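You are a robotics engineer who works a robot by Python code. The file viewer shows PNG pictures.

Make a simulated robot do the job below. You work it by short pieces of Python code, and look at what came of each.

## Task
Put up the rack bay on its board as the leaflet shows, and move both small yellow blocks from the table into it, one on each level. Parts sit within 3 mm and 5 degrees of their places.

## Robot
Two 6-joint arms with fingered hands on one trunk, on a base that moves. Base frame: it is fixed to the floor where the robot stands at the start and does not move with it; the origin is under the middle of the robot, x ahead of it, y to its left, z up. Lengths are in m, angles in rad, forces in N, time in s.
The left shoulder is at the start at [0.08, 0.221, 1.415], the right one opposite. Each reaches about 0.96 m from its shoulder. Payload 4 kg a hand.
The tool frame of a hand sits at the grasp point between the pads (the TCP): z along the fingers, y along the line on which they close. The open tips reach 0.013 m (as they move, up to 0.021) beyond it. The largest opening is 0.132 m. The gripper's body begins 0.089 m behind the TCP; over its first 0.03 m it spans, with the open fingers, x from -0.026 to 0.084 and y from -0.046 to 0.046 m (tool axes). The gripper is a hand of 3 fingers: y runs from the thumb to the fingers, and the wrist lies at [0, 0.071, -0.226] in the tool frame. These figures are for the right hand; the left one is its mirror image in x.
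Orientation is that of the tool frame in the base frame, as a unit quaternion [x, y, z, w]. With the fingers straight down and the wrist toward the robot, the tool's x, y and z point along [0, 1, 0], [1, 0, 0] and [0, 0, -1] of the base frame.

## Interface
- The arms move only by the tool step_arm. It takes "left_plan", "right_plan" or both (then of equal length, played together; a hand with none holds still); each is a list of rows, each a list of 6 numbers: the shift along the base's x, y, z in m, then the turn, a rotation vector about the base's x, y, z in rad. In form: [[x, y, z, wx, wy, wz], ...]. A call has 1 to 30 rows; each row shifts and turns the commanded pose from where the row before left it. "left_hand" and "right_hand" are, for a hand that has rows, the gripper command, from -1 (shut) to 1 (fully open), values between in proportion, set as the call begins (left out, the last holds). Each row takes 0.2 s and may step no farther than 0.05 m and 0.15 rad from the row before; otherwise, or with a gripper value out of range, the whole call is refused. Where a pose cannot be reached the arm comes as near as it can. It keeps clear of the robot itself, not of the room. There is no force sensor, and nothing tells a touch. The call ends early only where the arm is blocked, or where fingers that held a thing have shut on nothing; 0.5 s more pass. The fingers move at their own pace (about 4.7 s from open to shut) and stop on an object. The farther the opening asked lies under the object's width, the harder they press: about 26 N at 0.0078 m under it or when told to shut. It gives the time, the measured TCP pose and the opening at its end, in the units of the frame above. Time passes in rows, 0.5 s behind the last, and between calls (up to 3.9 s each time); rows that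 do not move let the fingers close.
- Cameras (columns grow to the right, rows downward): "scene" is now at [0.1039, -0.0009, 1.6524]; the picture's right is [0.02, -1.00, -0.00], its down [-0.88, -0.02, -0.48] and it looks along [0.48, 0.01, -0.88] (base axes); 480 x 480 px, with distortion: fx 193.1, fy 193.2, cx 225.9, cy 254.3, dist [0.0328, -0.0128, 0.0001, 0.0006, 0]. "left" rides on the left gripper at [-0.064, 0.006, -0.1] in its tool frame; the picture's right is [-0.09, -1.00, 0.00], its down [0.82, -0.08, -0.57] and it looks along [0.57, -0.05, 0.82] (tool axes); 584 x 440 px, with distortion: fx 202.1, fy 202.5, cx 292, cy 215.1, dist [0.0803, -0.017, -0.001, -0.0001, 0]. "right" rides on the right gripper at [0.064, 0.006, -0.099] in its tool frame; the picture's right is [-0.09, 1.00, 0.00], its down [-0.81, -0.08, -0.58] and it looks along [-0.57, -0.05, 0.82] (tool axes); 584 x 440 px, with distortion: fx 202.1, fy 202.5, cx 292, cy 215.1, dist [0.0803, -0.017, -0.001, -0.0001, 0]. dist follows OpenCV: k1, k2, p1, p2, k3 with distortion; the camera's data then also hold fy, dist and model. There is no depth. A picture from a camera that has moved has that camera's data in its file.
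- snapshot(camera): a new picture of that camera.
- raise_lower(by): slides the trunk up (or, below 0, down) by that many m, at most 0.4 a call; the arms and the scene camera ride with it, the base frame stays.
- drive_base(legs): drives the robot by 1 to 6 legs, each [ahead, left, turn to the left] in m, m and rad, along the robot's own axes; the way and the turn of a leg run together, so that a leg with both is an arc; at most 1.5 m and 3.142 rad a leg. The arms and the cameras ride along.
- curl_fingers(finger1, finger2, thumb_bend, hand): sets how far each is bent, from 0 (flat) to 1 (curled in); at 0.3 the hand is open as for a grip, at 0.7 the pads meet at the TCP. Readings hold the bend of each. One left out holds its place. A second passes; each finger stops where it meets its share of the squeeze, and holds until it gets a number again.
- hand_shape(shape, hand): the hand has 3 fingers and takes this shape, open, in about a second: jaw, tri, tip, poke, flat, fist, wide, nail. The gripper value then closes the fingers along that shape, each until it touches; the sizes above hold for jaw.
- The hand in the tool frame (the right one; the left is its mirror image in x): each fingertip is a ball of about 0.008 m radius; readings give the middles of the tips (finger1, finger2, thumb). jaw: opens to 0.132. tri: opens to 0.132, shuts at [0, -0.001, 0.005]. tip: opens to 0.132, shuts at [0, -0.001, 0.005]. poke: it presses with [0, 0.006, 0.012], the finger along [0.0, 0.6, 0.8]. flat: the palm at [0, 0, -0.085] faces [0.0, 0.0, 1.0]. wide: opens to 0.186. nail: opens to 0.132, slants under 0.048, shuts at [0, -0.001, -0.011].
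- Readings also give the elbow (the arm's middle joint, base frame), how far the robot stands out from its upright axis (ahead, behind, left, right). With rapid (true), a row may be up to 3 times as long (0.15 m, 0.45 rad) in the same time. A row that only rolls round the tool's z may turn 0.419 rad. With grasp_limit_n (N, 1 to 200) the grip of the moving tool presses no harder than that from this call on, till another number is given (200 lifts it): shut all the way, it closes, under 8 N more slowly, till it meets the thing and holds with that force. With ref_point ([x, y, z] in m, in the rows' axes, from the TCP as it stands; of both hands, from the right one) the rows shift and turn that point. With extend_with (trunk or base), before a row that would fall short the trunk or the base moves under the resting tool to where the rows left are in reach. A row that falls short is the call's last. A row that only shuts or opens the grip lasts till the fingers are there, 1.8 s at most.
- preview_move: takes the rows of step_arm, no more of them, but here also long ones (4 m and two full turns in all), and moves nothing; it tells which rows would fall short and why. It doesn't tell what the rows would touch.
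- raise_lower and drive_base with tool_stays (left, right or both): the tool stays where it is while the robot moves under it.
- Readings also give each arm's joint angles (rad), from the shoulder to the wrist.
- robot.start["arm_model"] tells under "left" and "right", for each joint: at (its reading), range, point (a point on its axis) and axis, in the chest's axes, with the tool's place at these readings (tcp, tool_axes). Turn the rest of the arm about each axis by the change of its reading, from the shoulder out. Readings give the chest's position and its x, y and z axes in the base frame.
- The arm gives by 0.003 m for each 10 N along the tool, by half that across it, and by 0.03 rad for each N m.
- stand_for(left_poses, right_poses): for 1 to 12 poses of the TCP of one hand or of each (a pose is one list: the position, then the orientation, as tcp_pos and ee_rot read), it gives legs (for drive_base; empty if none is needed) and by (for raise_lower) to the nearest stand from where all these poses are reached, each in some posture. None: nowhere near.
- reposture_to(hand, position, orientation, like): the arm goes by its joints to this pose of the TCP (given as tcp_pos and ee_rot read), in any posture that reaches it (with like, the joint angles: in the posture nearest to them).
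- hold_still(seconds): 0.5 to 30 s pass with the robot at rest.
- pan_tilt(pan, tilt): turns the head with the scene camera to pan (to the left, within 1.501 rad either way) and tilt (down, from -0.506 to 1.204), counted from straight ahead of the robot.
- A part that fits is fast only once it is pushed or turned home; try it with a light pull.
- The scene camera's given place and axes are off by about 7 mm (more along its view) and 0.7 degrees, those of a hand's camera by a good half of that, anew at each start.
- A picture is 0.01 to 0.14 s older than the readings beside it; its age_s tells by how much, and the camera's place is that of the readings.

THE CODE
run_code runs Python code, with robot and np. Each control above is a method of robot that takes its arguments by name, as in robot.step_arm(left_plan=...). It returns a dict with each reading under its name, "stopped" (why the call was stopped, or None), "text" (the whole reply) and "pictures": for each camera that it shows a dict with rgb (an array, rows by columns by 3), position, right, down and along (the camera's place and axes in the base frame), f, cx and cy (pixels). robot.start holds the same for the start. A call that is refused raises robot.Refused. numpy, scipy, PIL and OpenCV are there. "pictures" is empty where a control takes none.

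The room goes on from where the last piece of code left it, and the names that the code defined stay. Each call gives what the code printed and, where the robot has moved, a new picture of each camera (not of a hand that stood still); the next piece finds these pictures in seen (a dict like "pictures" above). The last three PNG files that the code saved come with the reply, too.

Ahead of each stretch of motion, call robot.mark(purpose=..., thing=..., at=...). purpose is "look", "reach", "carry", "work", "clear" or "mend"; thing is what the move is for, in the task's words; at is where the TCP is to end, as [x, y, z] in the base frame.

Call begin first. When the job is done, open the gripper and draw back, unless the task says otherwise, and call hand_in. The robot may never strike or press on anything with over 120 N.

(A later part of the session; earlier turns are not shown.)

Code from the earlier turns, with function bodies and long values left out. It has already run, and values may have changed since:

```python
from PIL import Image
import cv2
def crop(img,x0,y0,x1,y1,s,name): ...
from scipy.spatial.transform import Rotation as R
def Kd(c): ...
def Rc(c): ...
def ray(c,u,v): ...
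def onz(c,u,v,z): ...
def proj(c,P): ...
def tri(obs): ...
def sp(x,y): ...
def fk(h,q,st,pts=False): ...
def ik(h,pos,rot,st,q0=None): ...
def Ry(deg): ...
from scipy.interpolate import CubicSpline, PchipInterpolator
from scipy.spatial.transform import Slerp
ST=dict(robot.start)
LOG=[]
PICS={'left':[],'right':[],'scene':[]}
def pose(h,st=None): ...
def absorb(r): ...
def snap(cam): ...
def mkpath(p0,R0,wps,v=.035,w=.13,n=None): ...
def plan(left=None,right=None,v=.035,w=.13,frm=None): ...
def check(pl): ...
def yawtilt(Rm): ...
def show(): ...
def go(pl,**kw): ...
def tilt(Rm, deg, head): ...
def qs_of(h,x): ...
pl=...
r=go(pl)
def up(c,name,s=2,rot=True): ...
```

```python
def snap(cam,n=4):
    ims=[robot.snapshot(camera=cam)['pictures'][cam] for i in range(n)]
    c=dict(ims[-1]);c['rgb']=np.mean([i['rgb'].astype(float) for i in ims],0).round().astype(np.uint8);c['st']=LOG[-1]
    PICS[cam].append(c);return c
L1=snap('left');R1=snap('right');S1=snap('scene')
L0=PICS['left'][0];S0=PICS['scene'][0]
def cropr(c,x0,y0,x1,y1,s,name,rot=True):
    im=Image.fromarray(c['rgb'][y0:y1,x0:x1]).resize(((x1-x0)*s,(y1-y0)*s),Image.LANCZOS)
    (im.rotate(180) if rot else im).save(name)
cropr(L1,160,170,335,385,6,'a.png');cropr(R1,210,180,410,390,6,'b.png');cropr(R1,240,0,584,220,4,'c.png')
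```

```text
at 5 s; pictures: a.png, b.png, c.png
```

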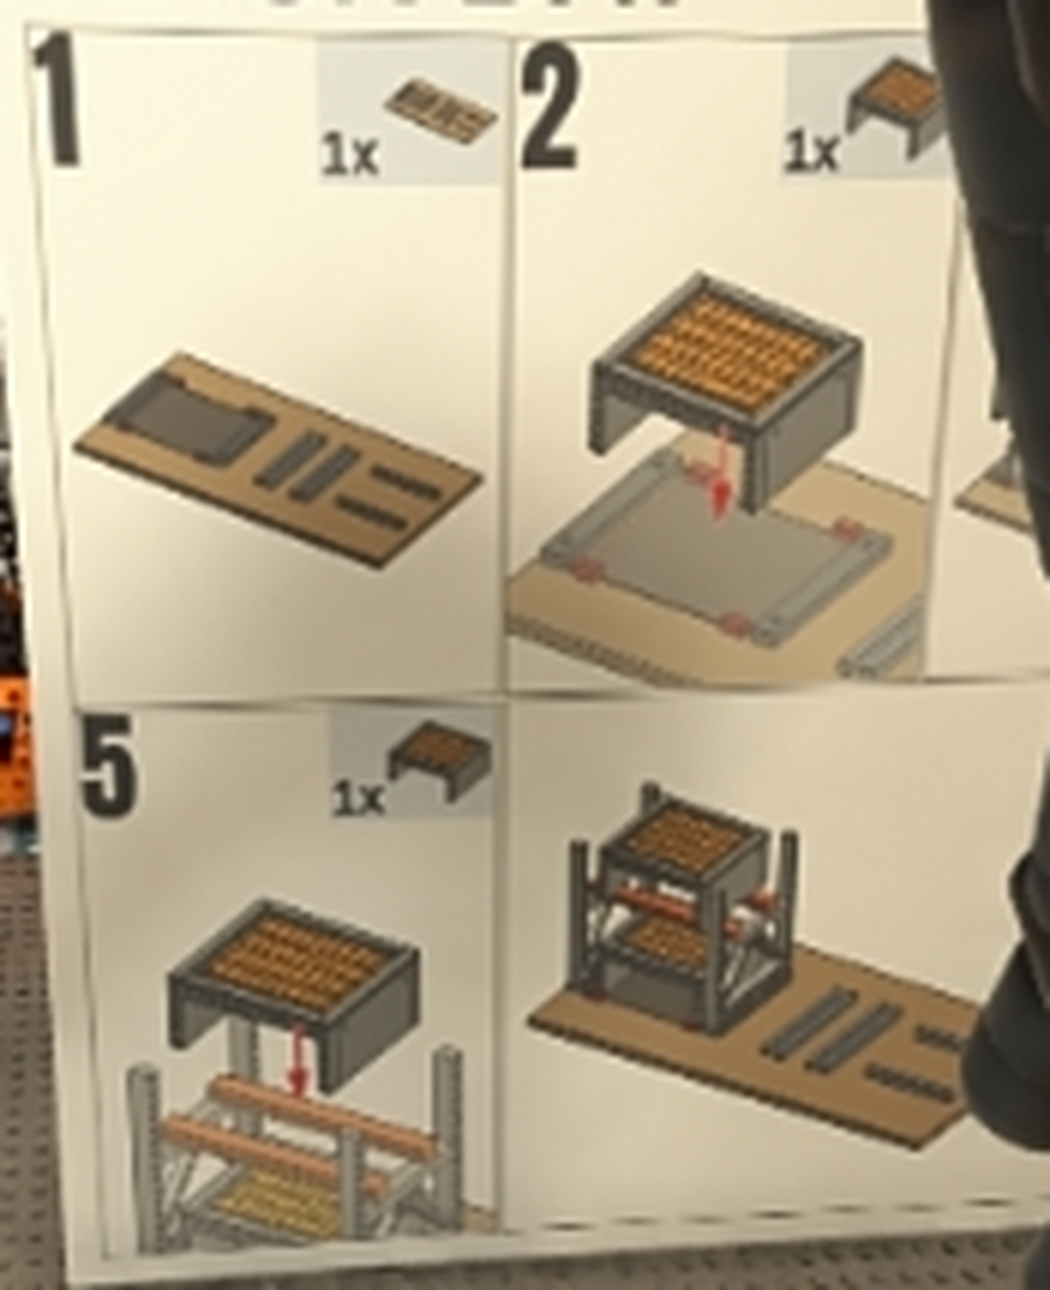

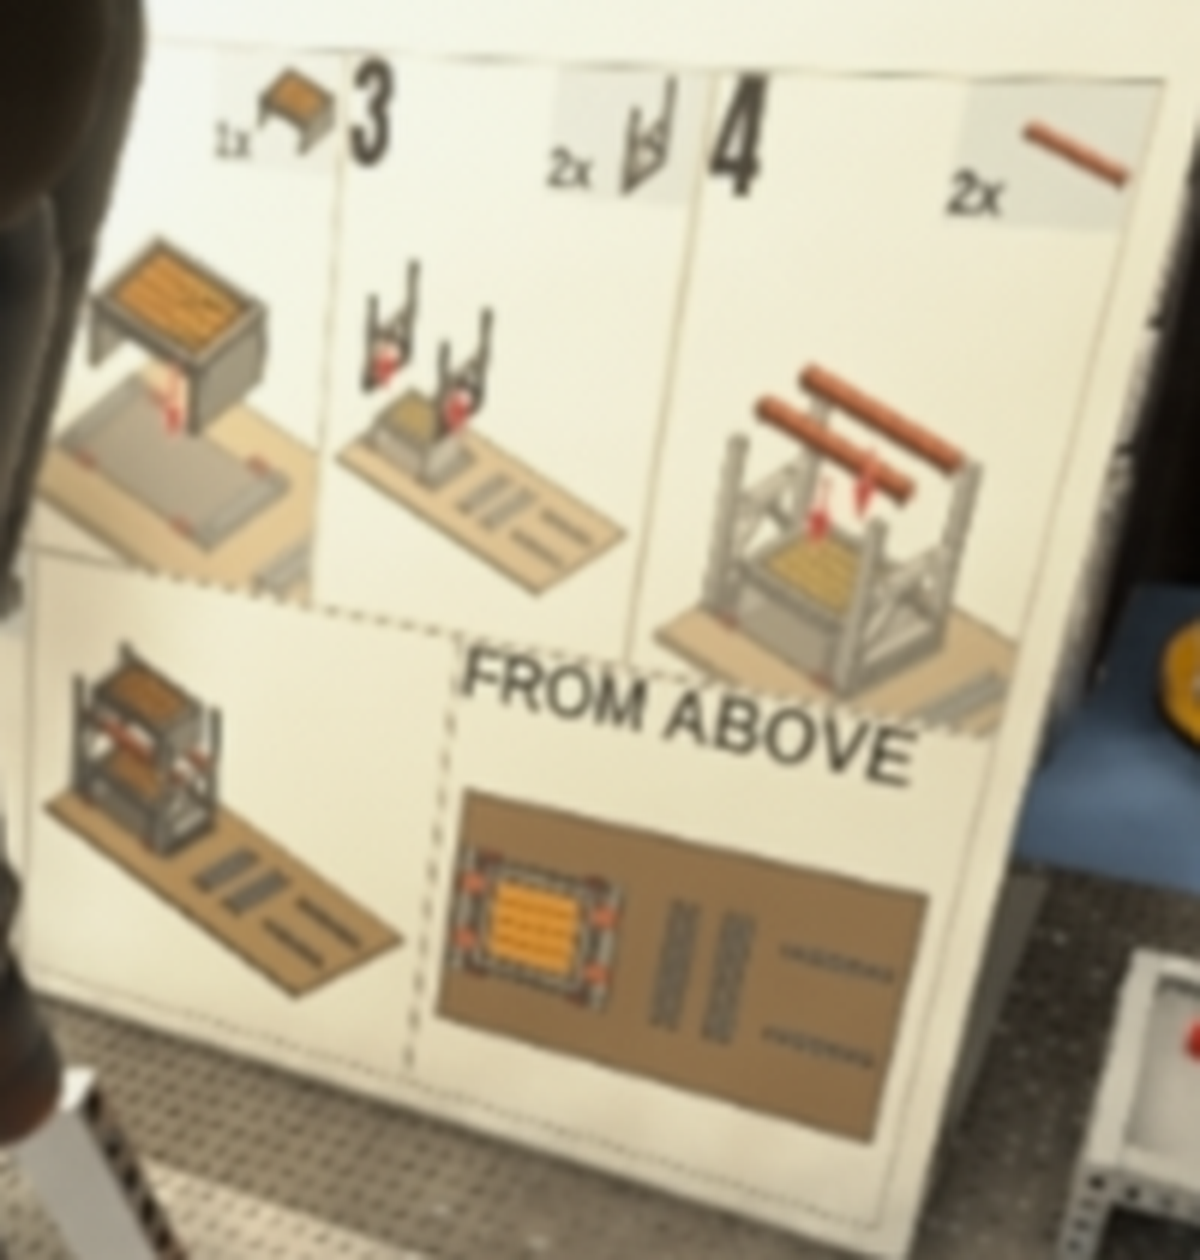

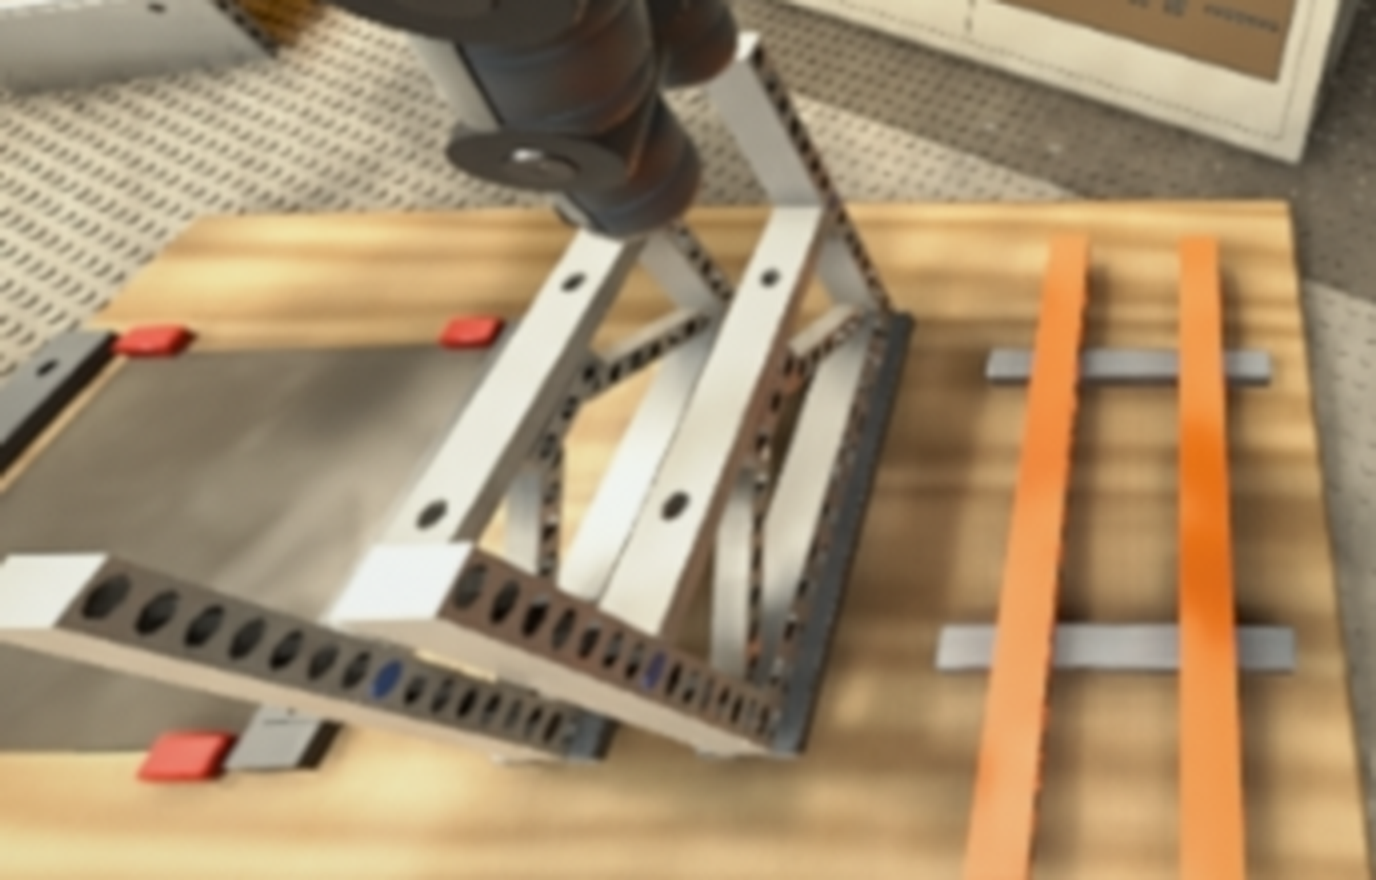

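```python
from PIL import ImageDraw
def view(c,x0,y0,x1,y1,s,name=None,pts=None,segs=None,gam=1.0):
    a=c['rgb'][y0:y1,x0:x1]
    if gam!=1: a=(255*(a/255.)**gam).astype(np.uint8)
    im=Image.fromarray(a).resize(((x1-x0)*s,(y1-y0)*s),Image.BICUBIC);d=ImageDraw.Draw(im)
    T=lambda u,v:((u-x0+.5)*s-.5,(v-y0+.5)*s-.5)
    if pts is not None:
        for u,v in pts:
            x,y=T(u,v);d.line([x-5,y,x+5,y],fill=(0,255,0));d.line([x,y-5,x,y+5],fill=(0,255,0))
    if segs is not None:
        for u,v in segs:
            x,y=T(u,v);d.ellipse([x-1,y-1,x+1,y+1],fill=(255,0,255))
    if name: im.save(name)
    return im
view(L1,340,0,540,180,6,'a.png')
view(L0,140,230,300,370,7,'b.png')
view(L1,0,0,260,200,5,'c.png')
```

```text
at 5 s; pictures: a.png, b.png, c.png
```

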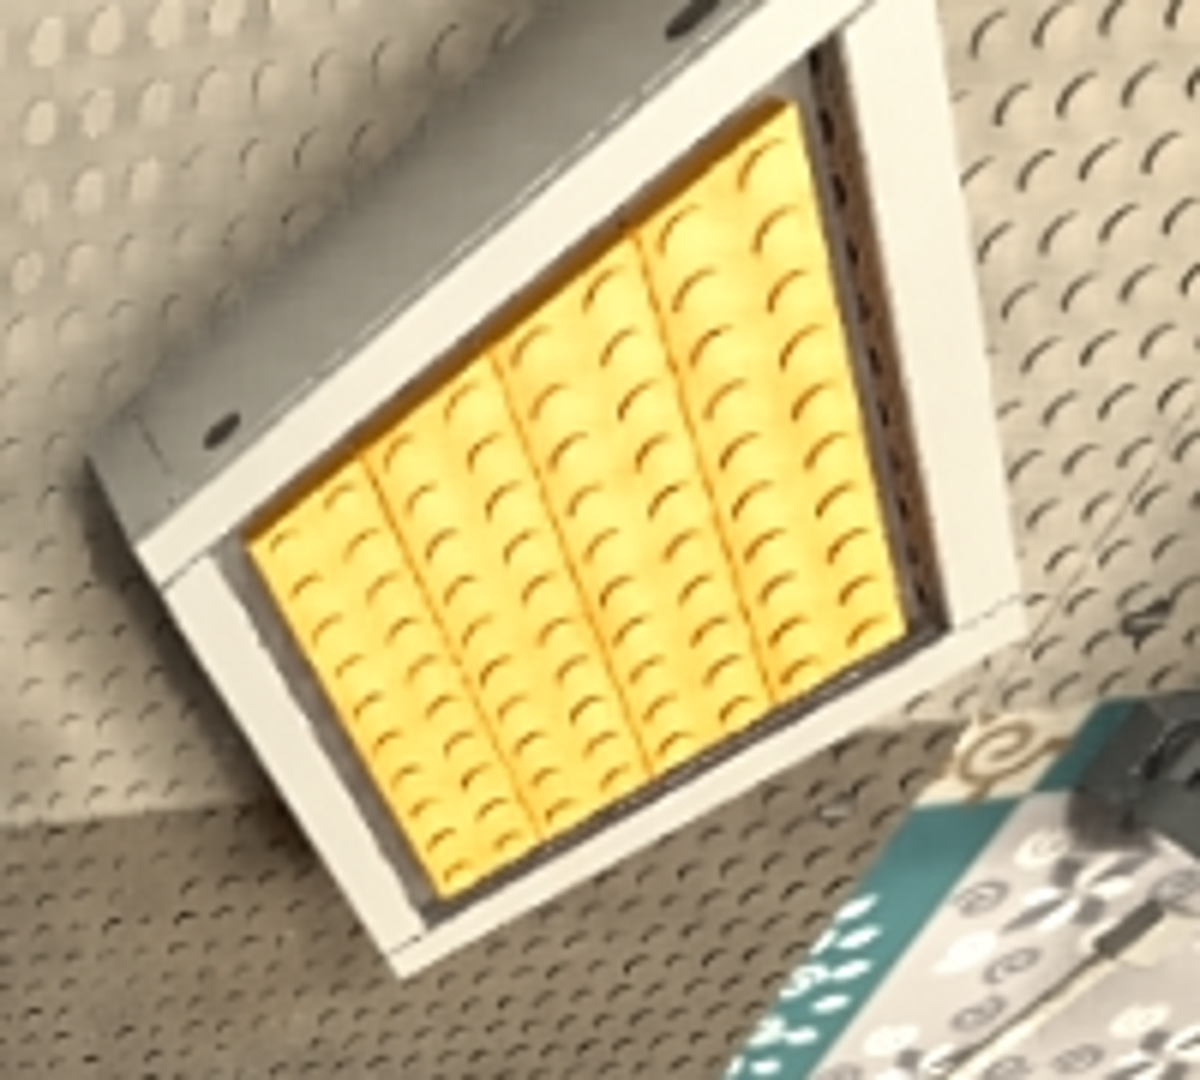

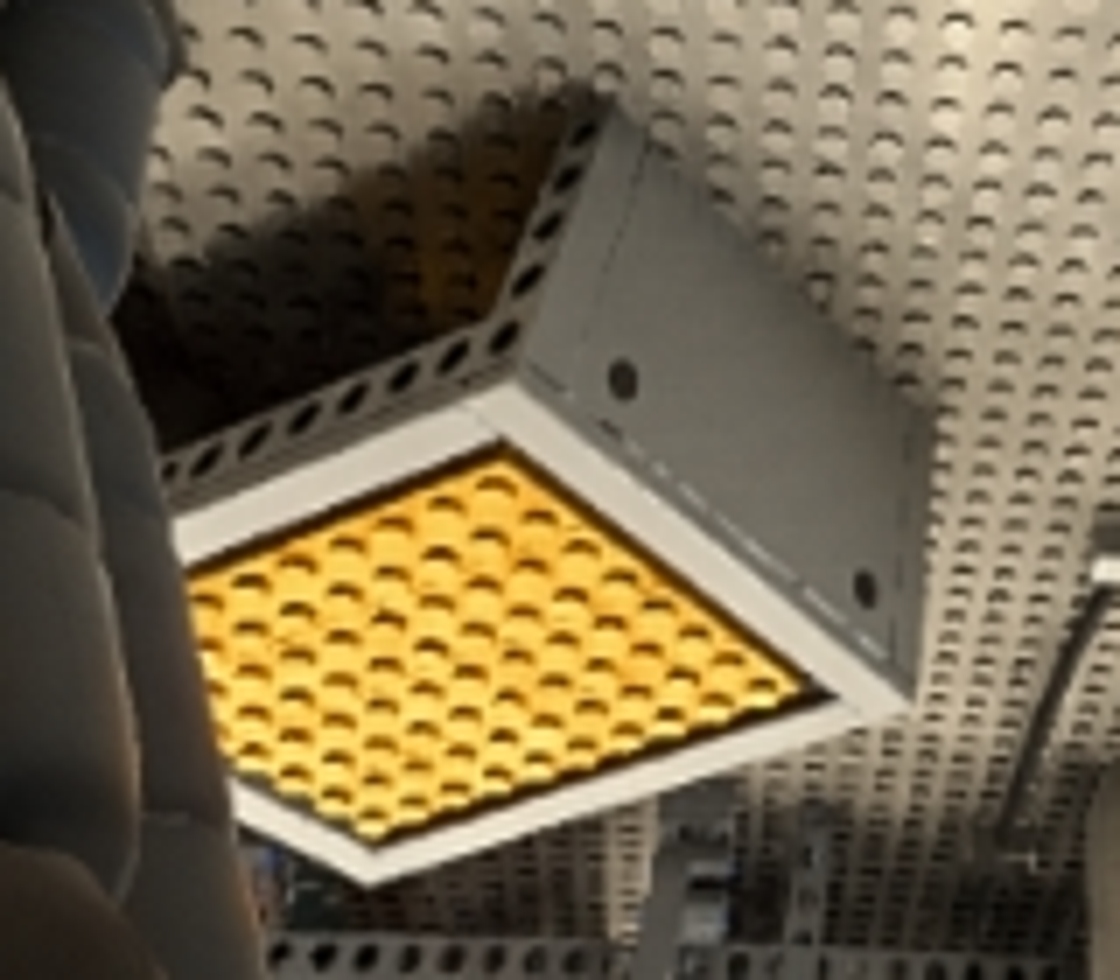

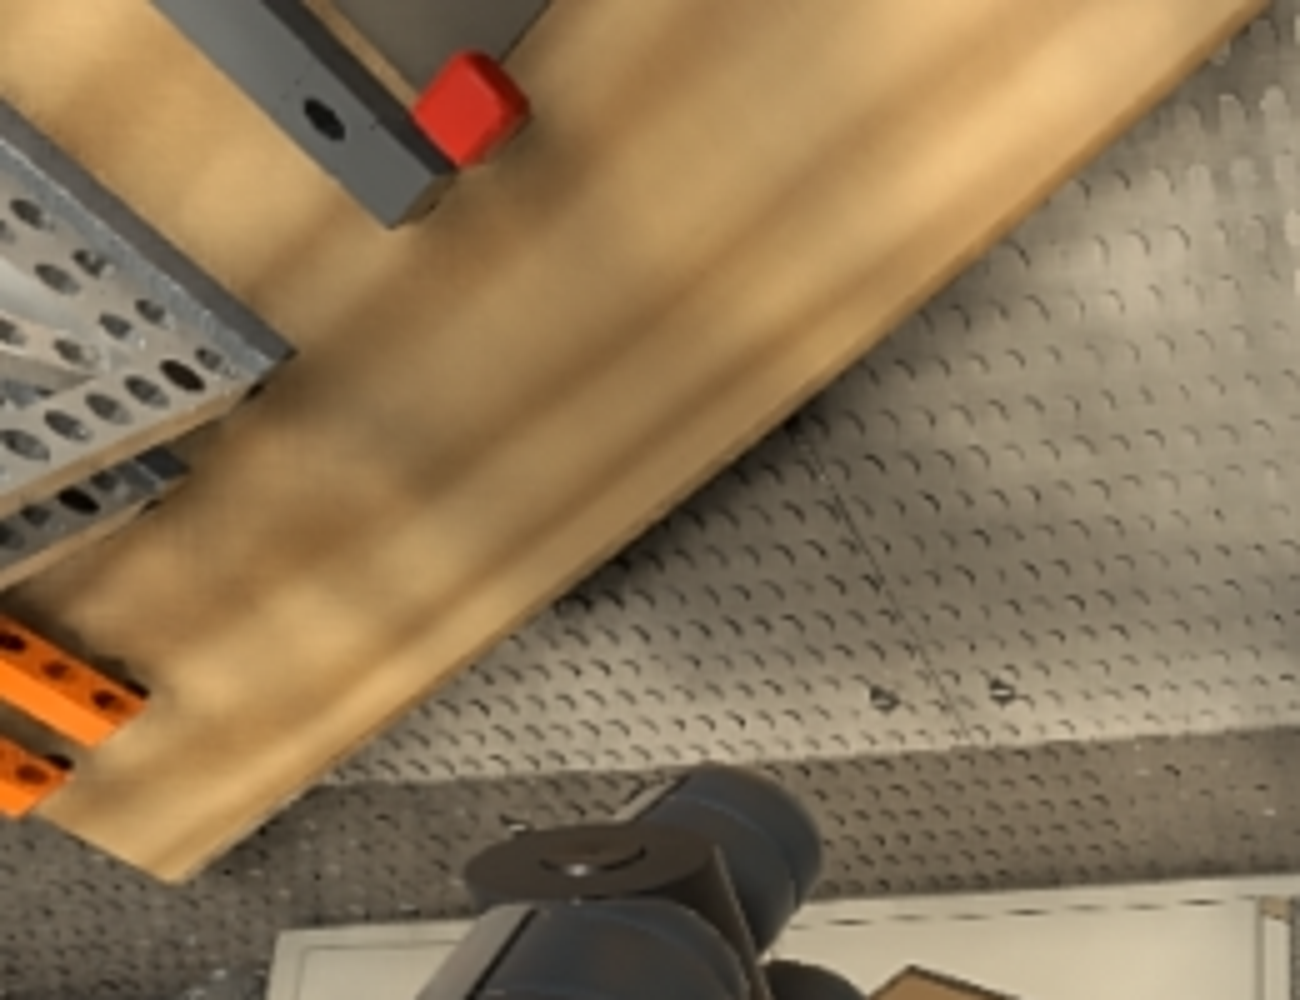

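```python
def px(x0,y0,s): return lambda x,y:((x+.5)/s-.5+x0,(y+.5)/s-.5+y0)
a=px(340,0,6);b=px(140,230,7);c_=px(0,0,5)
def pxr(x1,y1,s): return lambda x,y:(x1-(x+.5)/s-.5,y1-(y+.5)/s-.5)
r_=pxr(584,220,4)
T={}
for n,o in dict(t1=[(L1,*a(133,545)),(L0,*b(513,378))],t2=[(L1,*a(1032,635)),(L0,*b(368,888))],b1=[(L1,*a(86,447)),(L0,*b(615,100))],h1=[(L1,*a(222,430)),(L0,*b(623,380))],h2=[(L1,*a(693,15)),(L0,*b(865,590))],i3=[(L1,*a(842,28)),(L0,*b(838,694))],i1=[(L1,*a(208,556)),(L0,*b(502,437))],i2=[(L1,*a(950,630)),(L0,*b(375,852))],
    FR=[(L1,*c_(170,884)),(R1,*r_(1287,201))],FL=[(L0,305,181),(R1,*r_(200,215))],holeFL=[(L0,393.3,149.3),(R1,*r_(46,367))],
    beam1=[(L1,*c_(92,747)),(R1,*r_(1088,236))],beam2=[(L1,*c_(20,815)),(R1,*r_(1215,238))]).items():
    T[n]=tri(o)[0];print(n,tri(o))
z=T['t1'][2]
C=np.array([onz(L1,*a(133,545),z),onz(L1,*a(402,980),z),onz(L1,*a(1032,635),z)]);print(C,np.linalg.norm(np.diff(C,axis=0),axis=1),np.degrees(np.arctan2(*np.diff(C,axis=0)[:,1::-1].T)))
C=np.array([onz(L0,*b(513,378),z),onz(L0,*b(912,706),z),onz(L0,*b(368,888),z)]);print(C,np.linalg.norm(np.diff(C,axis=0),axis=1),np.degrees(np.arctan2(*np.diff(C,axis=0)[:,1::-1].T)))
for c in (L0,L1,R1):
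    h='left' if c is not R1 else 'right'
    pp,RR=pose(h,c['st']);print(RR.T@(c['position']-pp));print(RR.T@Rc(c))
view(L0,350,20,584,180,6,'a.png')
view(L1,80,140,200,260,8,'b.png',gam=.6)
view(L1,340,170,460,290,8,'c.png',gam=.8)
```

```text
t1 (array([0.6348, 0.1711, 0.7967]), [0.0047, 0.0047])
t2 (array([0.6717, 0.3017, 0.7967]), [0.0047, 0.0047])
b1 (array([0.6358, 0.1716, 0.751 ]), [0.0045, 0.0045])
h1 (array([0.626 , 0.1842, 0.7871]), [0.0048, 0.0048])
h2 (array([0.5951, 0.2312, 0.7862]), [0.005, 0.005])
i3 (array([0.5978, 0.2437, 0.7944]), [0.005, 0.005])
i1 (array([0.6376, 0.182 , 0.797 ]), [0.0043, 0.0043])
i2 (array([0.669 , 0.2903, 0.7962]), [0.0047, 0.0047])
FR (array([ 0.693 , -0.2774,  0.7686]), [0.0025, 0.0025])
FL (array([0.5724, 0.09  , 0.7688]), [0.002, 0.002])
holeFL (array([0.5218, 0.0624, 0.7744]), [0.0023, 0.0023])
beam1 (array([ 0.6459, -0.2196,  0.786 ]), [0.003, 0.003])
beam2 (array([ 0.6594, -0.2597,  0.7858]), [0.0026, 0.0026])
[[0.6298 0.1711 0.7967]
 [0.7147 0.2289 0.7967]
 [0.6663 0.3007 0.7967]] [0.1028 0.0866] [ 34.2237 123.9725]
[[0.64   0.173  0.7967]
 [0.5918 0.2439 0.7967]
 [0.6775 0.3059 0.7967]] [0.0858 0.1058] [124.1574  35.8358]
[-0.0639  0.0068 -0.1004]
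[[-0.0953  0.8158  0.5704]
 [-0.9954 -0.0777 -0.0552]
 [-0.0008 -0.5731  0.8195]]
[-0.0656  0.0074 -0.1011]
[[-0.0962  0.8146  0.572 ]
 [-0.9953 -0.0784 -0.0557]
 [-0.0006 -0.5747  0.8184]]
[ 0.0648  0.0083 -0.0997]
[[-0.0959 -0.8146 -0.572 ]
 [ 0.9954 -0.0778 -0.0561]
 [ 0.0012 -0.5748  0.8183]]
at 5 s; pictures: a.png, b.png, c.png
```

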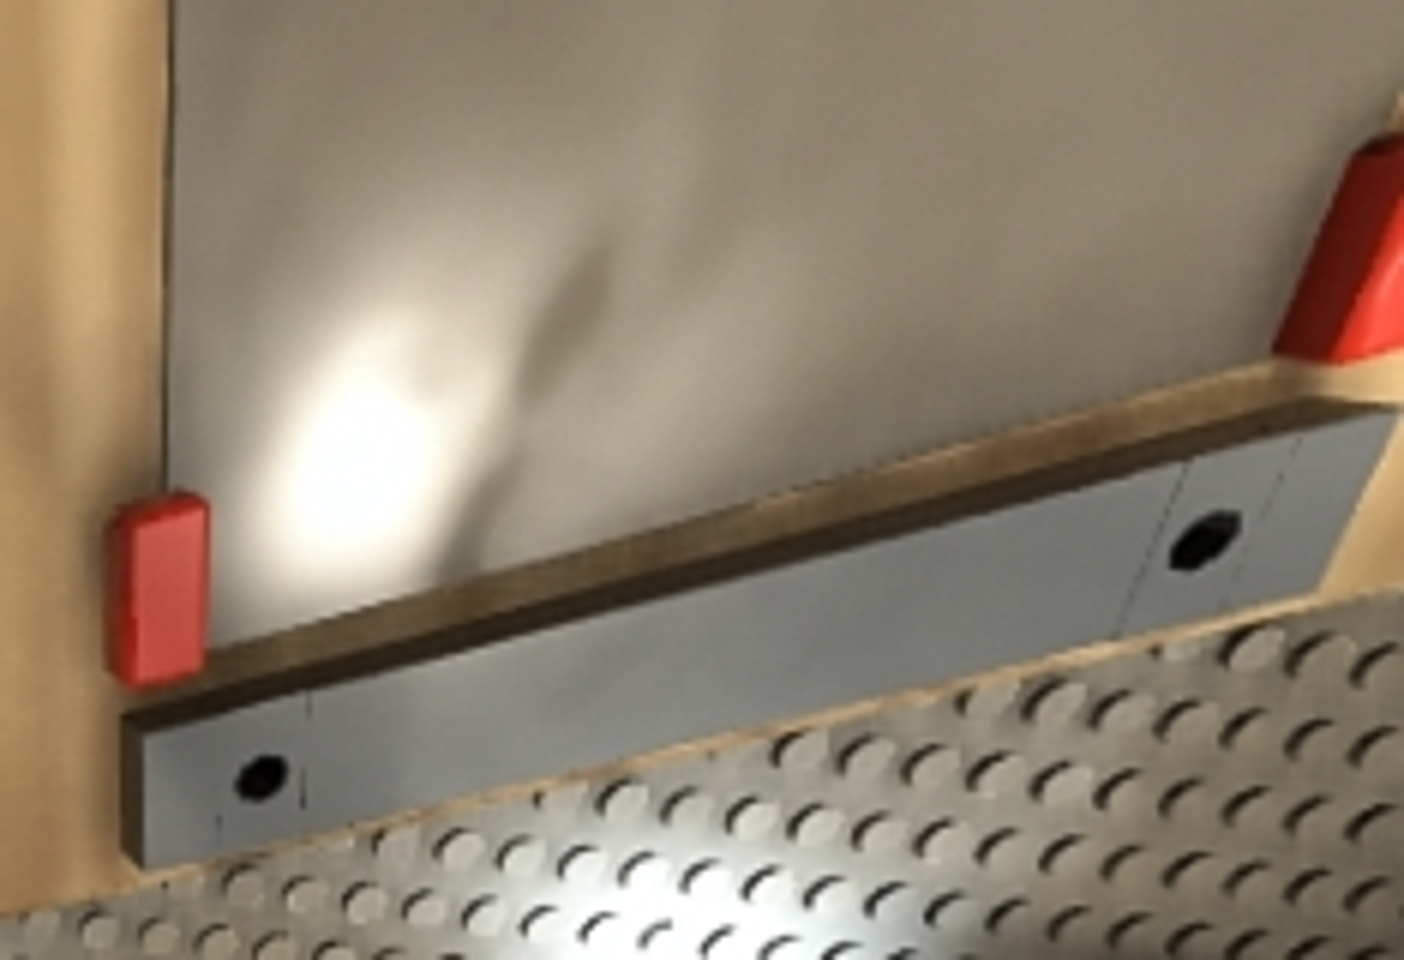

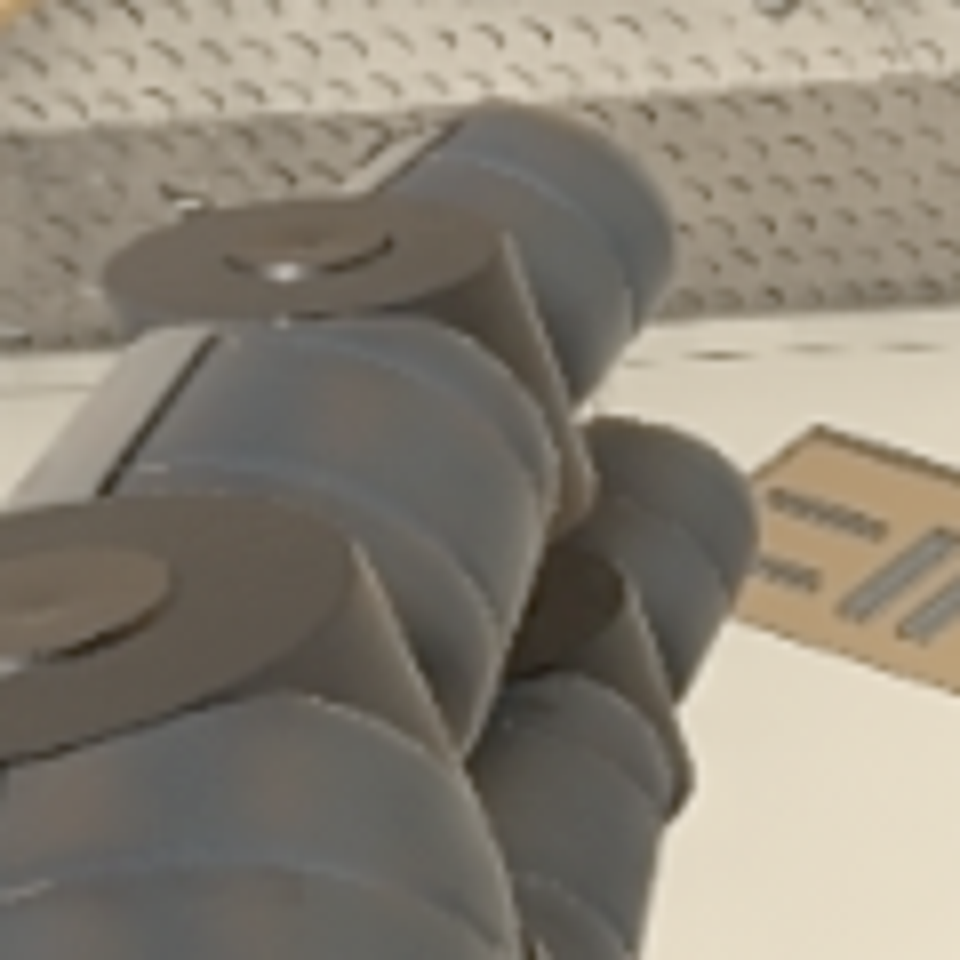

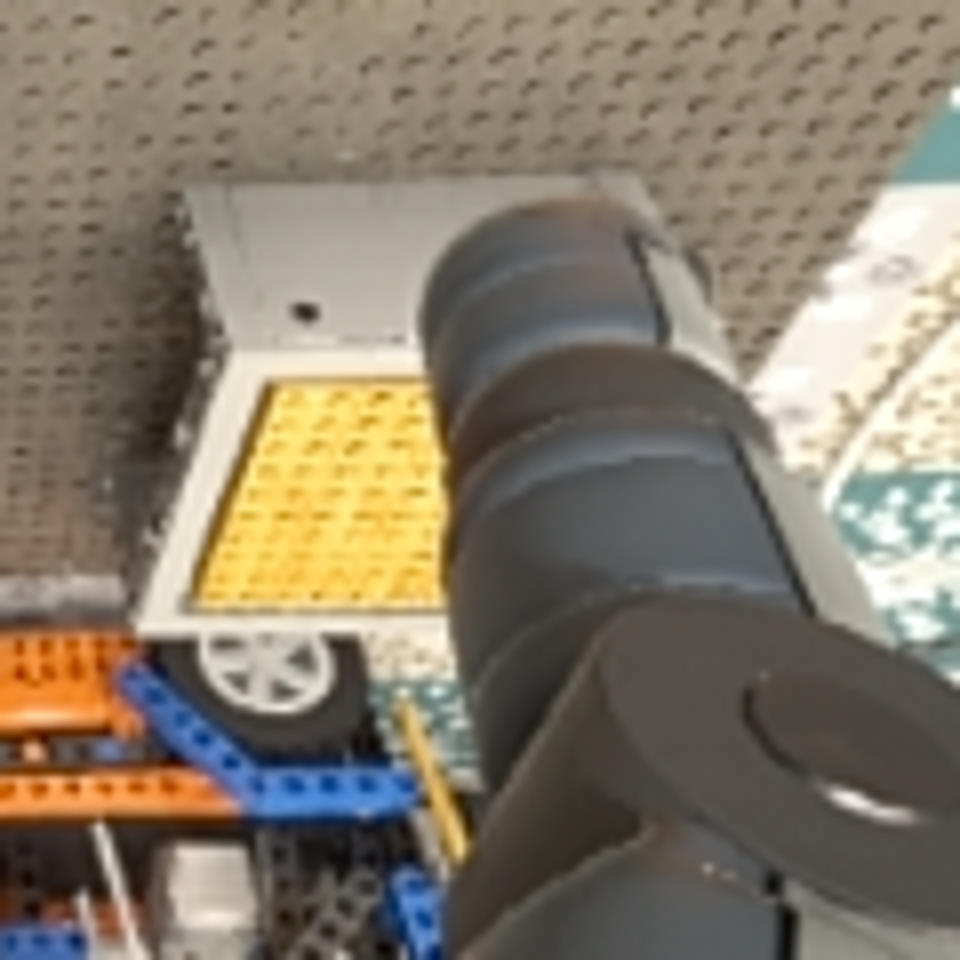

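```python
print(robot.snapshot(camera='left')['text'], robot.snapshot(camera='left')['taken'])
print(seen['left']['position'],L1['position'],seen['left']['along'],L1['along'])
print(robot.preview_move(left_plan=[[0]*6]))
def tipcirc(c,h,rad=.008):
    pp,RR=pose(h,c['st']);out=[]
    for t in c['st'][h+'_fingertips']:
        P=pp+RR@np.array(t);d=P-c['position'];d/=np.linalg.norm(d);e1=np.cross(d,[0,0,1.]);e1/=np.linalg.norm(e1);e2=np.cross(d,e1)
        out+=list(proj(c,[P+rad*(np.cos(x)*e1+np.sin(x)*e2) for x in np.linspace(0,6.28,40)]))
    return out
view(L0,60,120,500,280,3,'a.png',segs=tipcirc(L0,'left'),gam=.7)
view(R1,80,120,520,280,3,'b.png',segs=tipcirc(R1,'right'),gam=.7)
```

```text
taken 
[0.5514 0.1274 1.0007] [0.5514 0.1274 1.0007] [ 0.7513 -0.142  -0.6445] [ 0.7513 -0.142  -0.6445]
{'stopped': None, 'text': 'every row is in reach\nleft fingertips at the last pose, as now bent (base frame): [[0.611, 0.042, 0.913], [0.633, 0.036, 0.919], [0.66, 0.183, 0.917]]', 'every row is in reach': '', 'left fingertips at the last pose, as now bent (base frame)': [[0.611, 0.042, 0.913], [0.633, 0.036, 0.919], [0.66, 0.183, 0.917]], 'pictures': {}}
at 5 s; pictures: scene, a.png, b.png
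```

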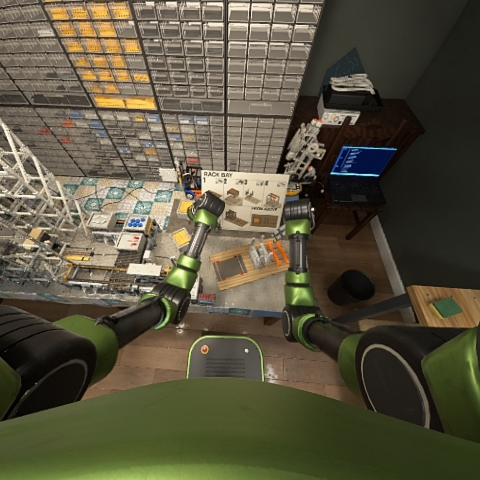

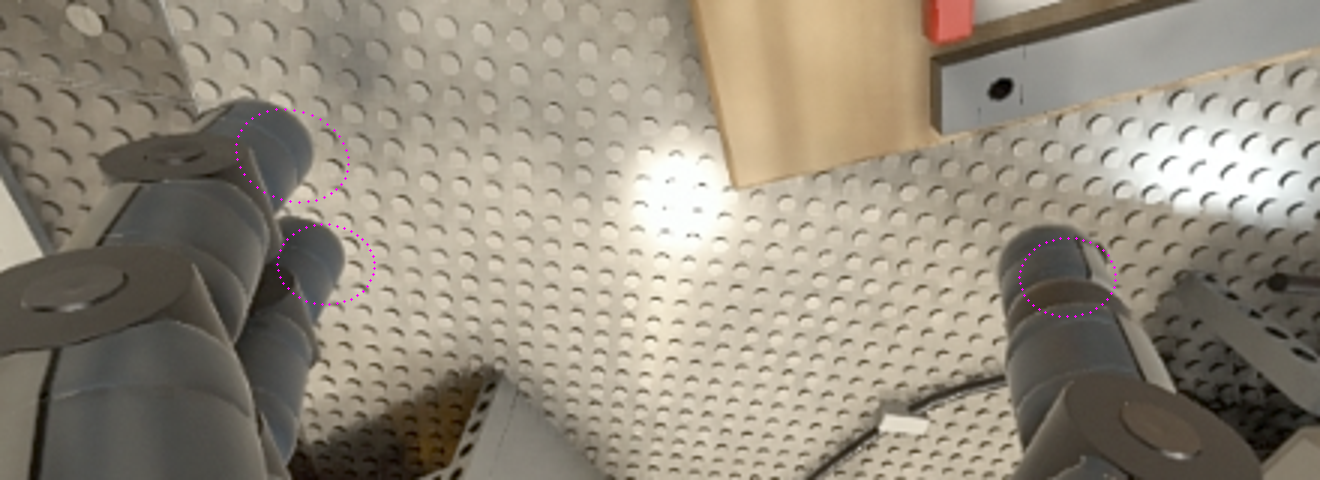

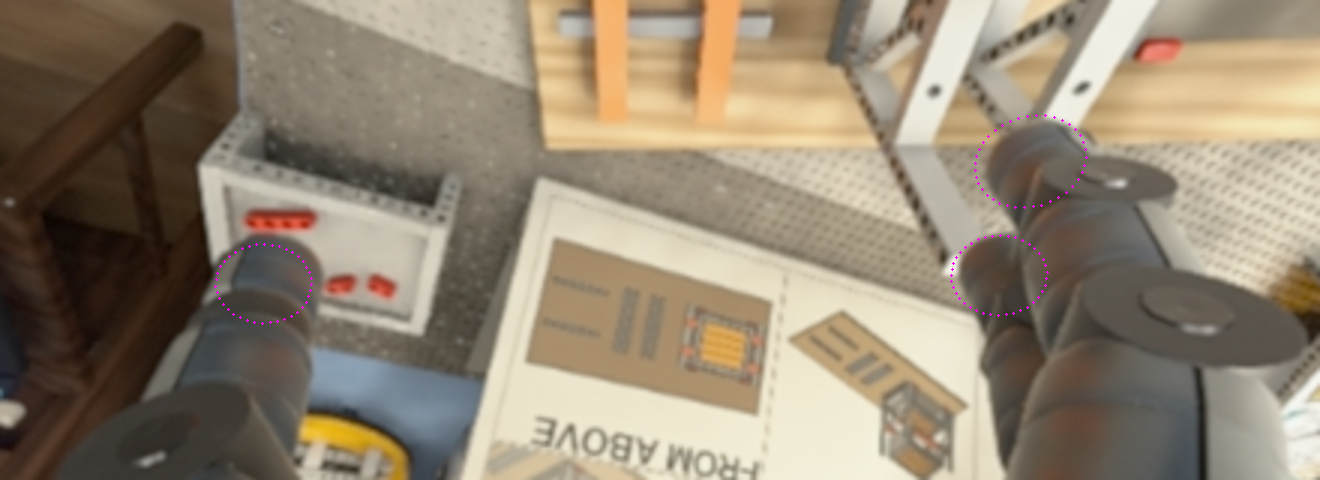

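```python
V={}   # variables
def rv(w):
    return cv2.Rodrigues(np.asarray(w,float))[0]
def fproj(c,pos,Rm,P):
    Q=(np.atleast_2d(P)-pos)@Rm;x=Q[:,0]/Q[:,2];y=Q[:,1]/Q[:,2];k1,k2,p1,p2,_=c['dist'];r2=x*x+y*y;g=1+k1*r2+k2*r2*r2
    return np.stack([c['f']*(x*g+2*p1*x*y+p2*(r2+2*x*x))+c['cx'],c['fy']*(y*g+p1*(r2+2*y*y)+2*p2*x*y)+c['cy']],1)
IM={}
TC={'left':np.array([0.,0,.1187]),'right':np.array([0.,0,.1187]),'scene':np.zeros(3)}
def reg(name,c,cam):
    c['name']=name;c['cam']=cam;u,s,vt=np.linalg.svd(Rc(c));c['R']=u@vt;IM[name]=c;V['n_'+name]=np.zeros(6);V.setdefault('m_'+cam,np.zeros(6));return c
def campose(c):
    n=V['n_'+c['name']];m=V['m_'+c['cam']]
    return c['position']+n[:3]+c['R']@m[:3], rv(n[3:])@c['R']@rv(m[3:])
def cc(c):
    p_,R_=campose(c);d=dict(c);d.update(position=p_,right=R_[:,0],down=R_[:,1],along=R_[:,2]);return d
def solve(F,free=None,it=8,verbose=False):
    names=sorted({v for f in F for v in f['v'] if free is None or v in free})
    off={};n=0
    for k in names: off[k]=n;n+=len(V[k])
    for _ in range(it):
        H=np.eye(n)*1e-3;g=np.zeros(n);cost=0
        for f in F:
            vs=[k for k in f['v'] if k in off]
            if not vs: continue
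            r0=f['f']();
            if len(r0)==0: continue
            J=[];idx=[]
            for k in vs:
                for i in range(len(V[k])):
                    o=V[k][i];V[k][i]=o+1e-6;J.append((f['f']()-r0)/1e-6);V[k][i]=o;idx.append(off[k]+i)
            J=np.array(J).T;w=1/(1+(r0/f['rob'])**2) if f.get('rob') else np.ones(len(r0))
            H[np.ix_(idx,idx)]+=J.T@(J*w[:,None]);g[idx]+=J.T@(w*r0);cost+=(w*r0*r0).sum()
        dx=-np.linalg.solve(H,g)
        for k in names: V[k]=V[k]+dx[off[k]:off[k]+len(V[k])]
        if verbose: print(cost)
        if np.abs(dx).max()<2e-6: break
    sd=np.sqrt(np.diag(np.linalg.inv(H)))
    return {k:sd[off[k]:off[k]+len(V[k])] for k in names}
def prior(k,mu,sd):
    mu=np.array(mu,float);sd=np.array(sd,float);return dict(v=[k],f=lambda:(V[k]-mu)/sd,tag='prior '+k)
def campri(names):
    return [prior('n_'+k,np.zeros(6),[.0008]*3+[.002]*3) for k in names]+[prior('m_'+k,np.zeros(6),[.003]*3+[.005]*3) for k in('left','right')]
def ptf(c,uv,fn,vs,sd=.5,tag=''):
    uv=np.array(uv,float);return dict(v=['n_'+c['name'],'m_'+c['cam']]+vs,f=lambda:(fproj(c,*campose(c),fn())[0]-uv)/sd,rob=3,tag=c['name']+' '+tag)
reg('L0',L0,'left');reg('L1',L1,'left');reg('R1',R1,'right');reg('S1',S1,'scene')
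d_=px(350,20,6)
OBS=dict(t1=[(L1,*a(133,545)),(L0,*b(513,378))],t2=[(L1,*a(1032,635)),(L0,*b(368,888))],b1=[(L1,*a(86,447)),(L0,*b(615,100))],h1=[(L1,*a(222,430)),(L0,*b(623,380)),(R1,*r_(157,7))],h2=[(L1,*a(693,15)),(L0,*b(865,590))],i3=[(L1,*a(842,28)),(L0,*b(838,694))],i1=[(L1,*a(208,556)),(L0,*b(502,437))],i2=[(L1,*a(950,630)),(L0,*b(375,852))],
    FR=[(L1,*c_(170,884)),(R1,*r_(1287,201))],FL=[(L0,305,181.5),(R1,*r_(200,215))],holeFL=[(L0,*d_(261,778)),(R1,*r_(46,367))],sFL=[(L0,*d_(146,735)),(R1,*r_(112,332))],
    beam1=[(L1,*c_(92,747)),(R1,*r_(1088,236))],beam2=[(L1,*c_(20,815)),(R1,*r_(1215,238))])
def ptfac(OBS):
    F=[]
    for k,o in OBS.items():
        V['p_'+k]=tri([(cc(c),u,v) for c,u,v in o])[0]
        for c,u,v in o: F.append(ptf(c,(u,v),(lambda k=k:V['p_'+k]),['p_'+k],tag=k))
    return F
F0=ptfac(OBS)
sd=solve(F0+campri(['L0','L1','R1']),it=20)
for k in sd: print(k,V[k],sd[k])
print([(f['tag'],(f['f']()*.5).round(1)) for f in F0])
z=V['p_t1'][2]
for C in (np.array([onz(cc(L1),*a(*x),z) for x in[(133,545),(402,980),(1032,635)]]),np.array([onz(cc(L0),*b(*x),z) for x in[(513,378),(912,706),(368,888)]])):
    print((C[0]+C[2])/2,np.linalg.norm(np.diff(C,axis=0),axis=1),np.degrees(np.arctan2(*np.diff(C,axis=0)[:,1::-1].T)))
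z=V['p_holeFL'][2]
print(onz(cc(L0),*d_(1206,540),z),onz(cc(L0),*d_(261,778),z),onz(cc(L1),*c_(324,119),z),onz(cc(R1),*r_(292,710),z))
view(L0,60,120,500,280,3,'a.png',segs=tipcirc(cc(L0),'left'),gam=.7)
view(R1,80,120,520,280,3,'b.png',segs=tipcirc(cc(R1),'right'),gam=.7)
```

```text
m_left [0.0043 0.0031 0.0021 0.0005 0.0006 0.0013] [0.0012 0.0019 0.0019 0.0041 0.0044 0.0036]
m_right [ 0.0001 -0.0017 -0.0003  0.0016  0.0002 -0.0034] [0.0027 0.0022 0.0025 0.0045 0.004  0.0038]
n_L0 [-0.0002 -0.      0.0001 -0.0001 -0.      0.0009] [0.0008 0.0008 0.0008 0.002  0.002  0.0018]
n_L1 [ 0.0003  0.0001 -0.      0.0005 -0.0002 -0.001 ] [0.0008 0.0008 0.0008 0.002  0.002  0.0018]
n_R1 [-0.0001 -0.     -0.0001 -0.0004  0.0001  0.0004] [0.0008 0.0008 0.0008 0.0019 0.002  0.0019]
p_FL [0.5686 0.0957 0.7629] [0.0012 0.0017 0.0032]
p_FR [ 0.6964 -0.2778  0.7645] [0.0022 0.0028 0.004 ]
p_b1 [0.6356 0.1756 0.7514] [0.0012 0.0022 0.0042]
p_beam1 [ 0.6485 -0.2194  0.7824] [0.0017 0.0023 0.0035]
p_beam2 [ 0.6623 -0.2599  0.782 ] [0.0019 0.0026 0.0037]
p_h1 [0.6257 0.188  0.7879] [0.0011 0.0021 0.0034]
p_h2 [0.5948 0.2344 0.7874] [0.0012 0.0026 0.0034]
p_holeFL [0.5173 0.0655 0.7707] [0.0014 0.0016 0.0029]
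p_i1 [0.6373 0.1858 0.7978] [0.0011 0.0021 0.0033]
p_i2 [0.6683 0.2932 0.7978] [0.0017 0.0036 0.0035]
p_i3 [0.5974 0.2469 0.7956] [0.0012 0.0027 0.0033]
p_sFL [0.5303 0.0623 0.7695] [0.0013 0.0015 0.0029]
p_t1 [0.6345 0.1752 0.7974] [0.0011 0.002  0.0033]
p_t2 [0.671  0.3043 0.7983] [0.0018 0.0038 0.0036]
[('L1 t1', array([0. , 0.1])), ('L0 t1', array([ 0.1, -0. ])), ('L1 t2', array([0. , 0.1])), ('L0 t2', array([ 0.1, -0. ])), ('L1 b1', array([-0. , -0.2])), ('L0 b1', array([-0.3,  0. ])), ('L1 h1', array([0. , 0.2])), ('L0 h1', array([0.1, 0. ])), ('R1 h1', array([ 0. , -0.1])), ('L1 h2', array([0. , 0.1])), ('L0 h2', array([ 0.2, -0. ])), ('L1 i3', array([0. , 0.1])), ('L0 i3', array([ 0.2, -0. ])), ('L1 i1', array([-0. , -0.4])), ('L0 i1', array([-0.4,  0. ])), ('L1 i2', array([0. , 0.1])), ('L0 i2', array([ 0.1, -0. ])), ('L1 FR', array([-0. , -0.1])), ('R1 FR', array([-0. ,  0.1])), ('L0 FL', array([0.1, 0. ])), ('R1 FL', array([-0.1,  0. ])), ('L0 holeFL', array([0.1, 0.1])), ('R1 holeFL', array([-0.2,  0. ])), ('L0 sFL', array([-0.2, -0.1])), ('R1 sFL', array([ 0.2, -0.1])), ('L1 beam1', array([0. , 0.1])), ('R1 beam1', array([ 0.1, -0.1])), ('L1 beam2', array([-0. , -0.1])), ('R1 beam2', array([-0. ,  0.1]))]
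[0.6529 0.2401 0.7974] [0.103  0.0868] [ 34.1431 123.8049]
[0.6532 0.241  0.7974] [0.0852 0.1047] [124.167   35.7107]
[0.4424 0.0392 0.7707] [0.5174 0.0655 0.7707] [ 0.561  -0.0642  0.7707] [ 0.4848 -0.0902  0.7707]
at 5 s; pictures: a.png, b.png
```

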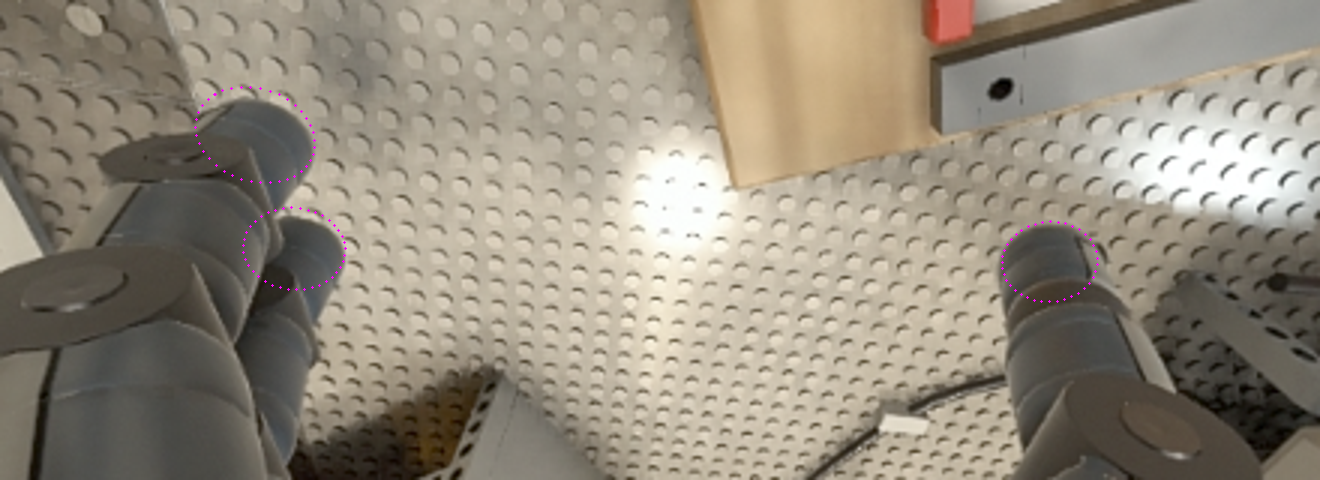

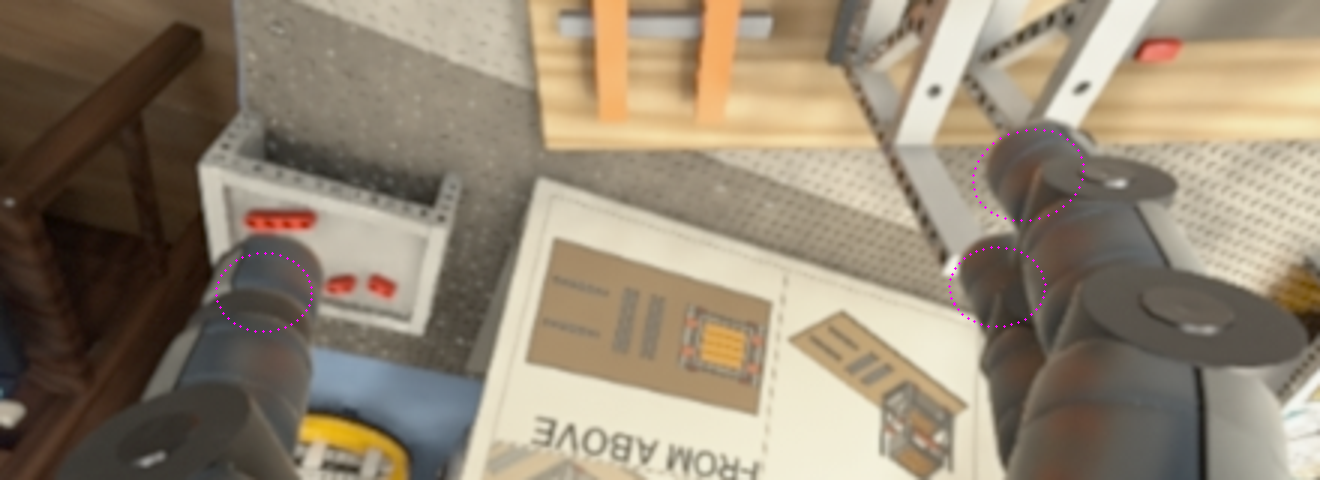

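```python
CMD={}
pl=plan(left=[([.651,.215,.885],Ry(-137)),([.653,.240,.84],Ry(-145.5))])
check(pl)
robot.mark(purpose='reach',thing='near small yellow block',at=[.653,.240,.785])
go(pl)
L2=reg('L2',snap('left'),'left');R2=reg('R2',snap('right'),'right');S2=reg('S2',snap('scene'),'scene')
def implied(c):
    pp,RR=pose(c['cam'],c['st']);return RR.T@(c['position']-pp),R.from_matrix(RR.T@c['R']).as_rotvec(),fk(c['cam'],c['st'][c['cam']+'_joint angles'],c['st'])[0]-pp
for c in (L0,L1,L2,R1,R2): print(c['name'],implied(c))
view(L2,100,60,480,320,4,'a.png')
```

```text
left 8 min [-0.33  0.37 -0.    1.27 -0.71 -1.63 -2.4 ] max [-0.04  0.39 -0.    1.47 -0.45 -1.09 -1.53] end [-0.04  0.37 -0.    1.27 -0.45 -1.09 -2.4 ]
every row is in reach
left fingertips at the last pose, as now bent (base frame): [[0.585, 0.208, 0.836], [0.599, 0.188, 0.836], [0.715, 0.282, 0.837]]
left [0.6545 0.2396 0.8407] (np.float64(-145.69), array([-0.2 ,  0.11])) 0.1321 [0.3, 0.3, 0.3]
right [ 0.5991 -0.2698  0.9401] (np.float64(114.99), array([10.54,  5.14])) 0.1321 [0.3, 0.3, 0.3]
t 7.0 stopped None chest [0.0043, 0.0014, 1.4146]
L0 (array([-0.0639,  0.0068, -0.1004]), array([-0.46  ,  0.5073, -1.6088]), array([-0.0015,  0.0011,  0.0014]))
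L1 (array([-0.0656,  0.0074, -0.1011]), array([-0.4614,  0.5091, -1.6094]), array([-0.0033,  0.0008,  0.003 ]))
L2 (array([-0.0651,  0.0077, -0.1004]), array([-0.4624,  0.5095, -1.6059]), array([-0.0036,  0.0031,  0.0017]))
R1 (array([ 0.0648,  0.0083, -0.0997]), array([-0.461 , -0.5095,  1.6088]), array([-0.0041,  0.0026,  0.0018]))
R2 (array([ 0.065 ,  0.0083, -0.0996]), array([-0.4619, -0.5113,  1.6083]), array([-0.0029,  0.0036,  0.0024]))
at 7 s; pictures: scene, left, a.png
```

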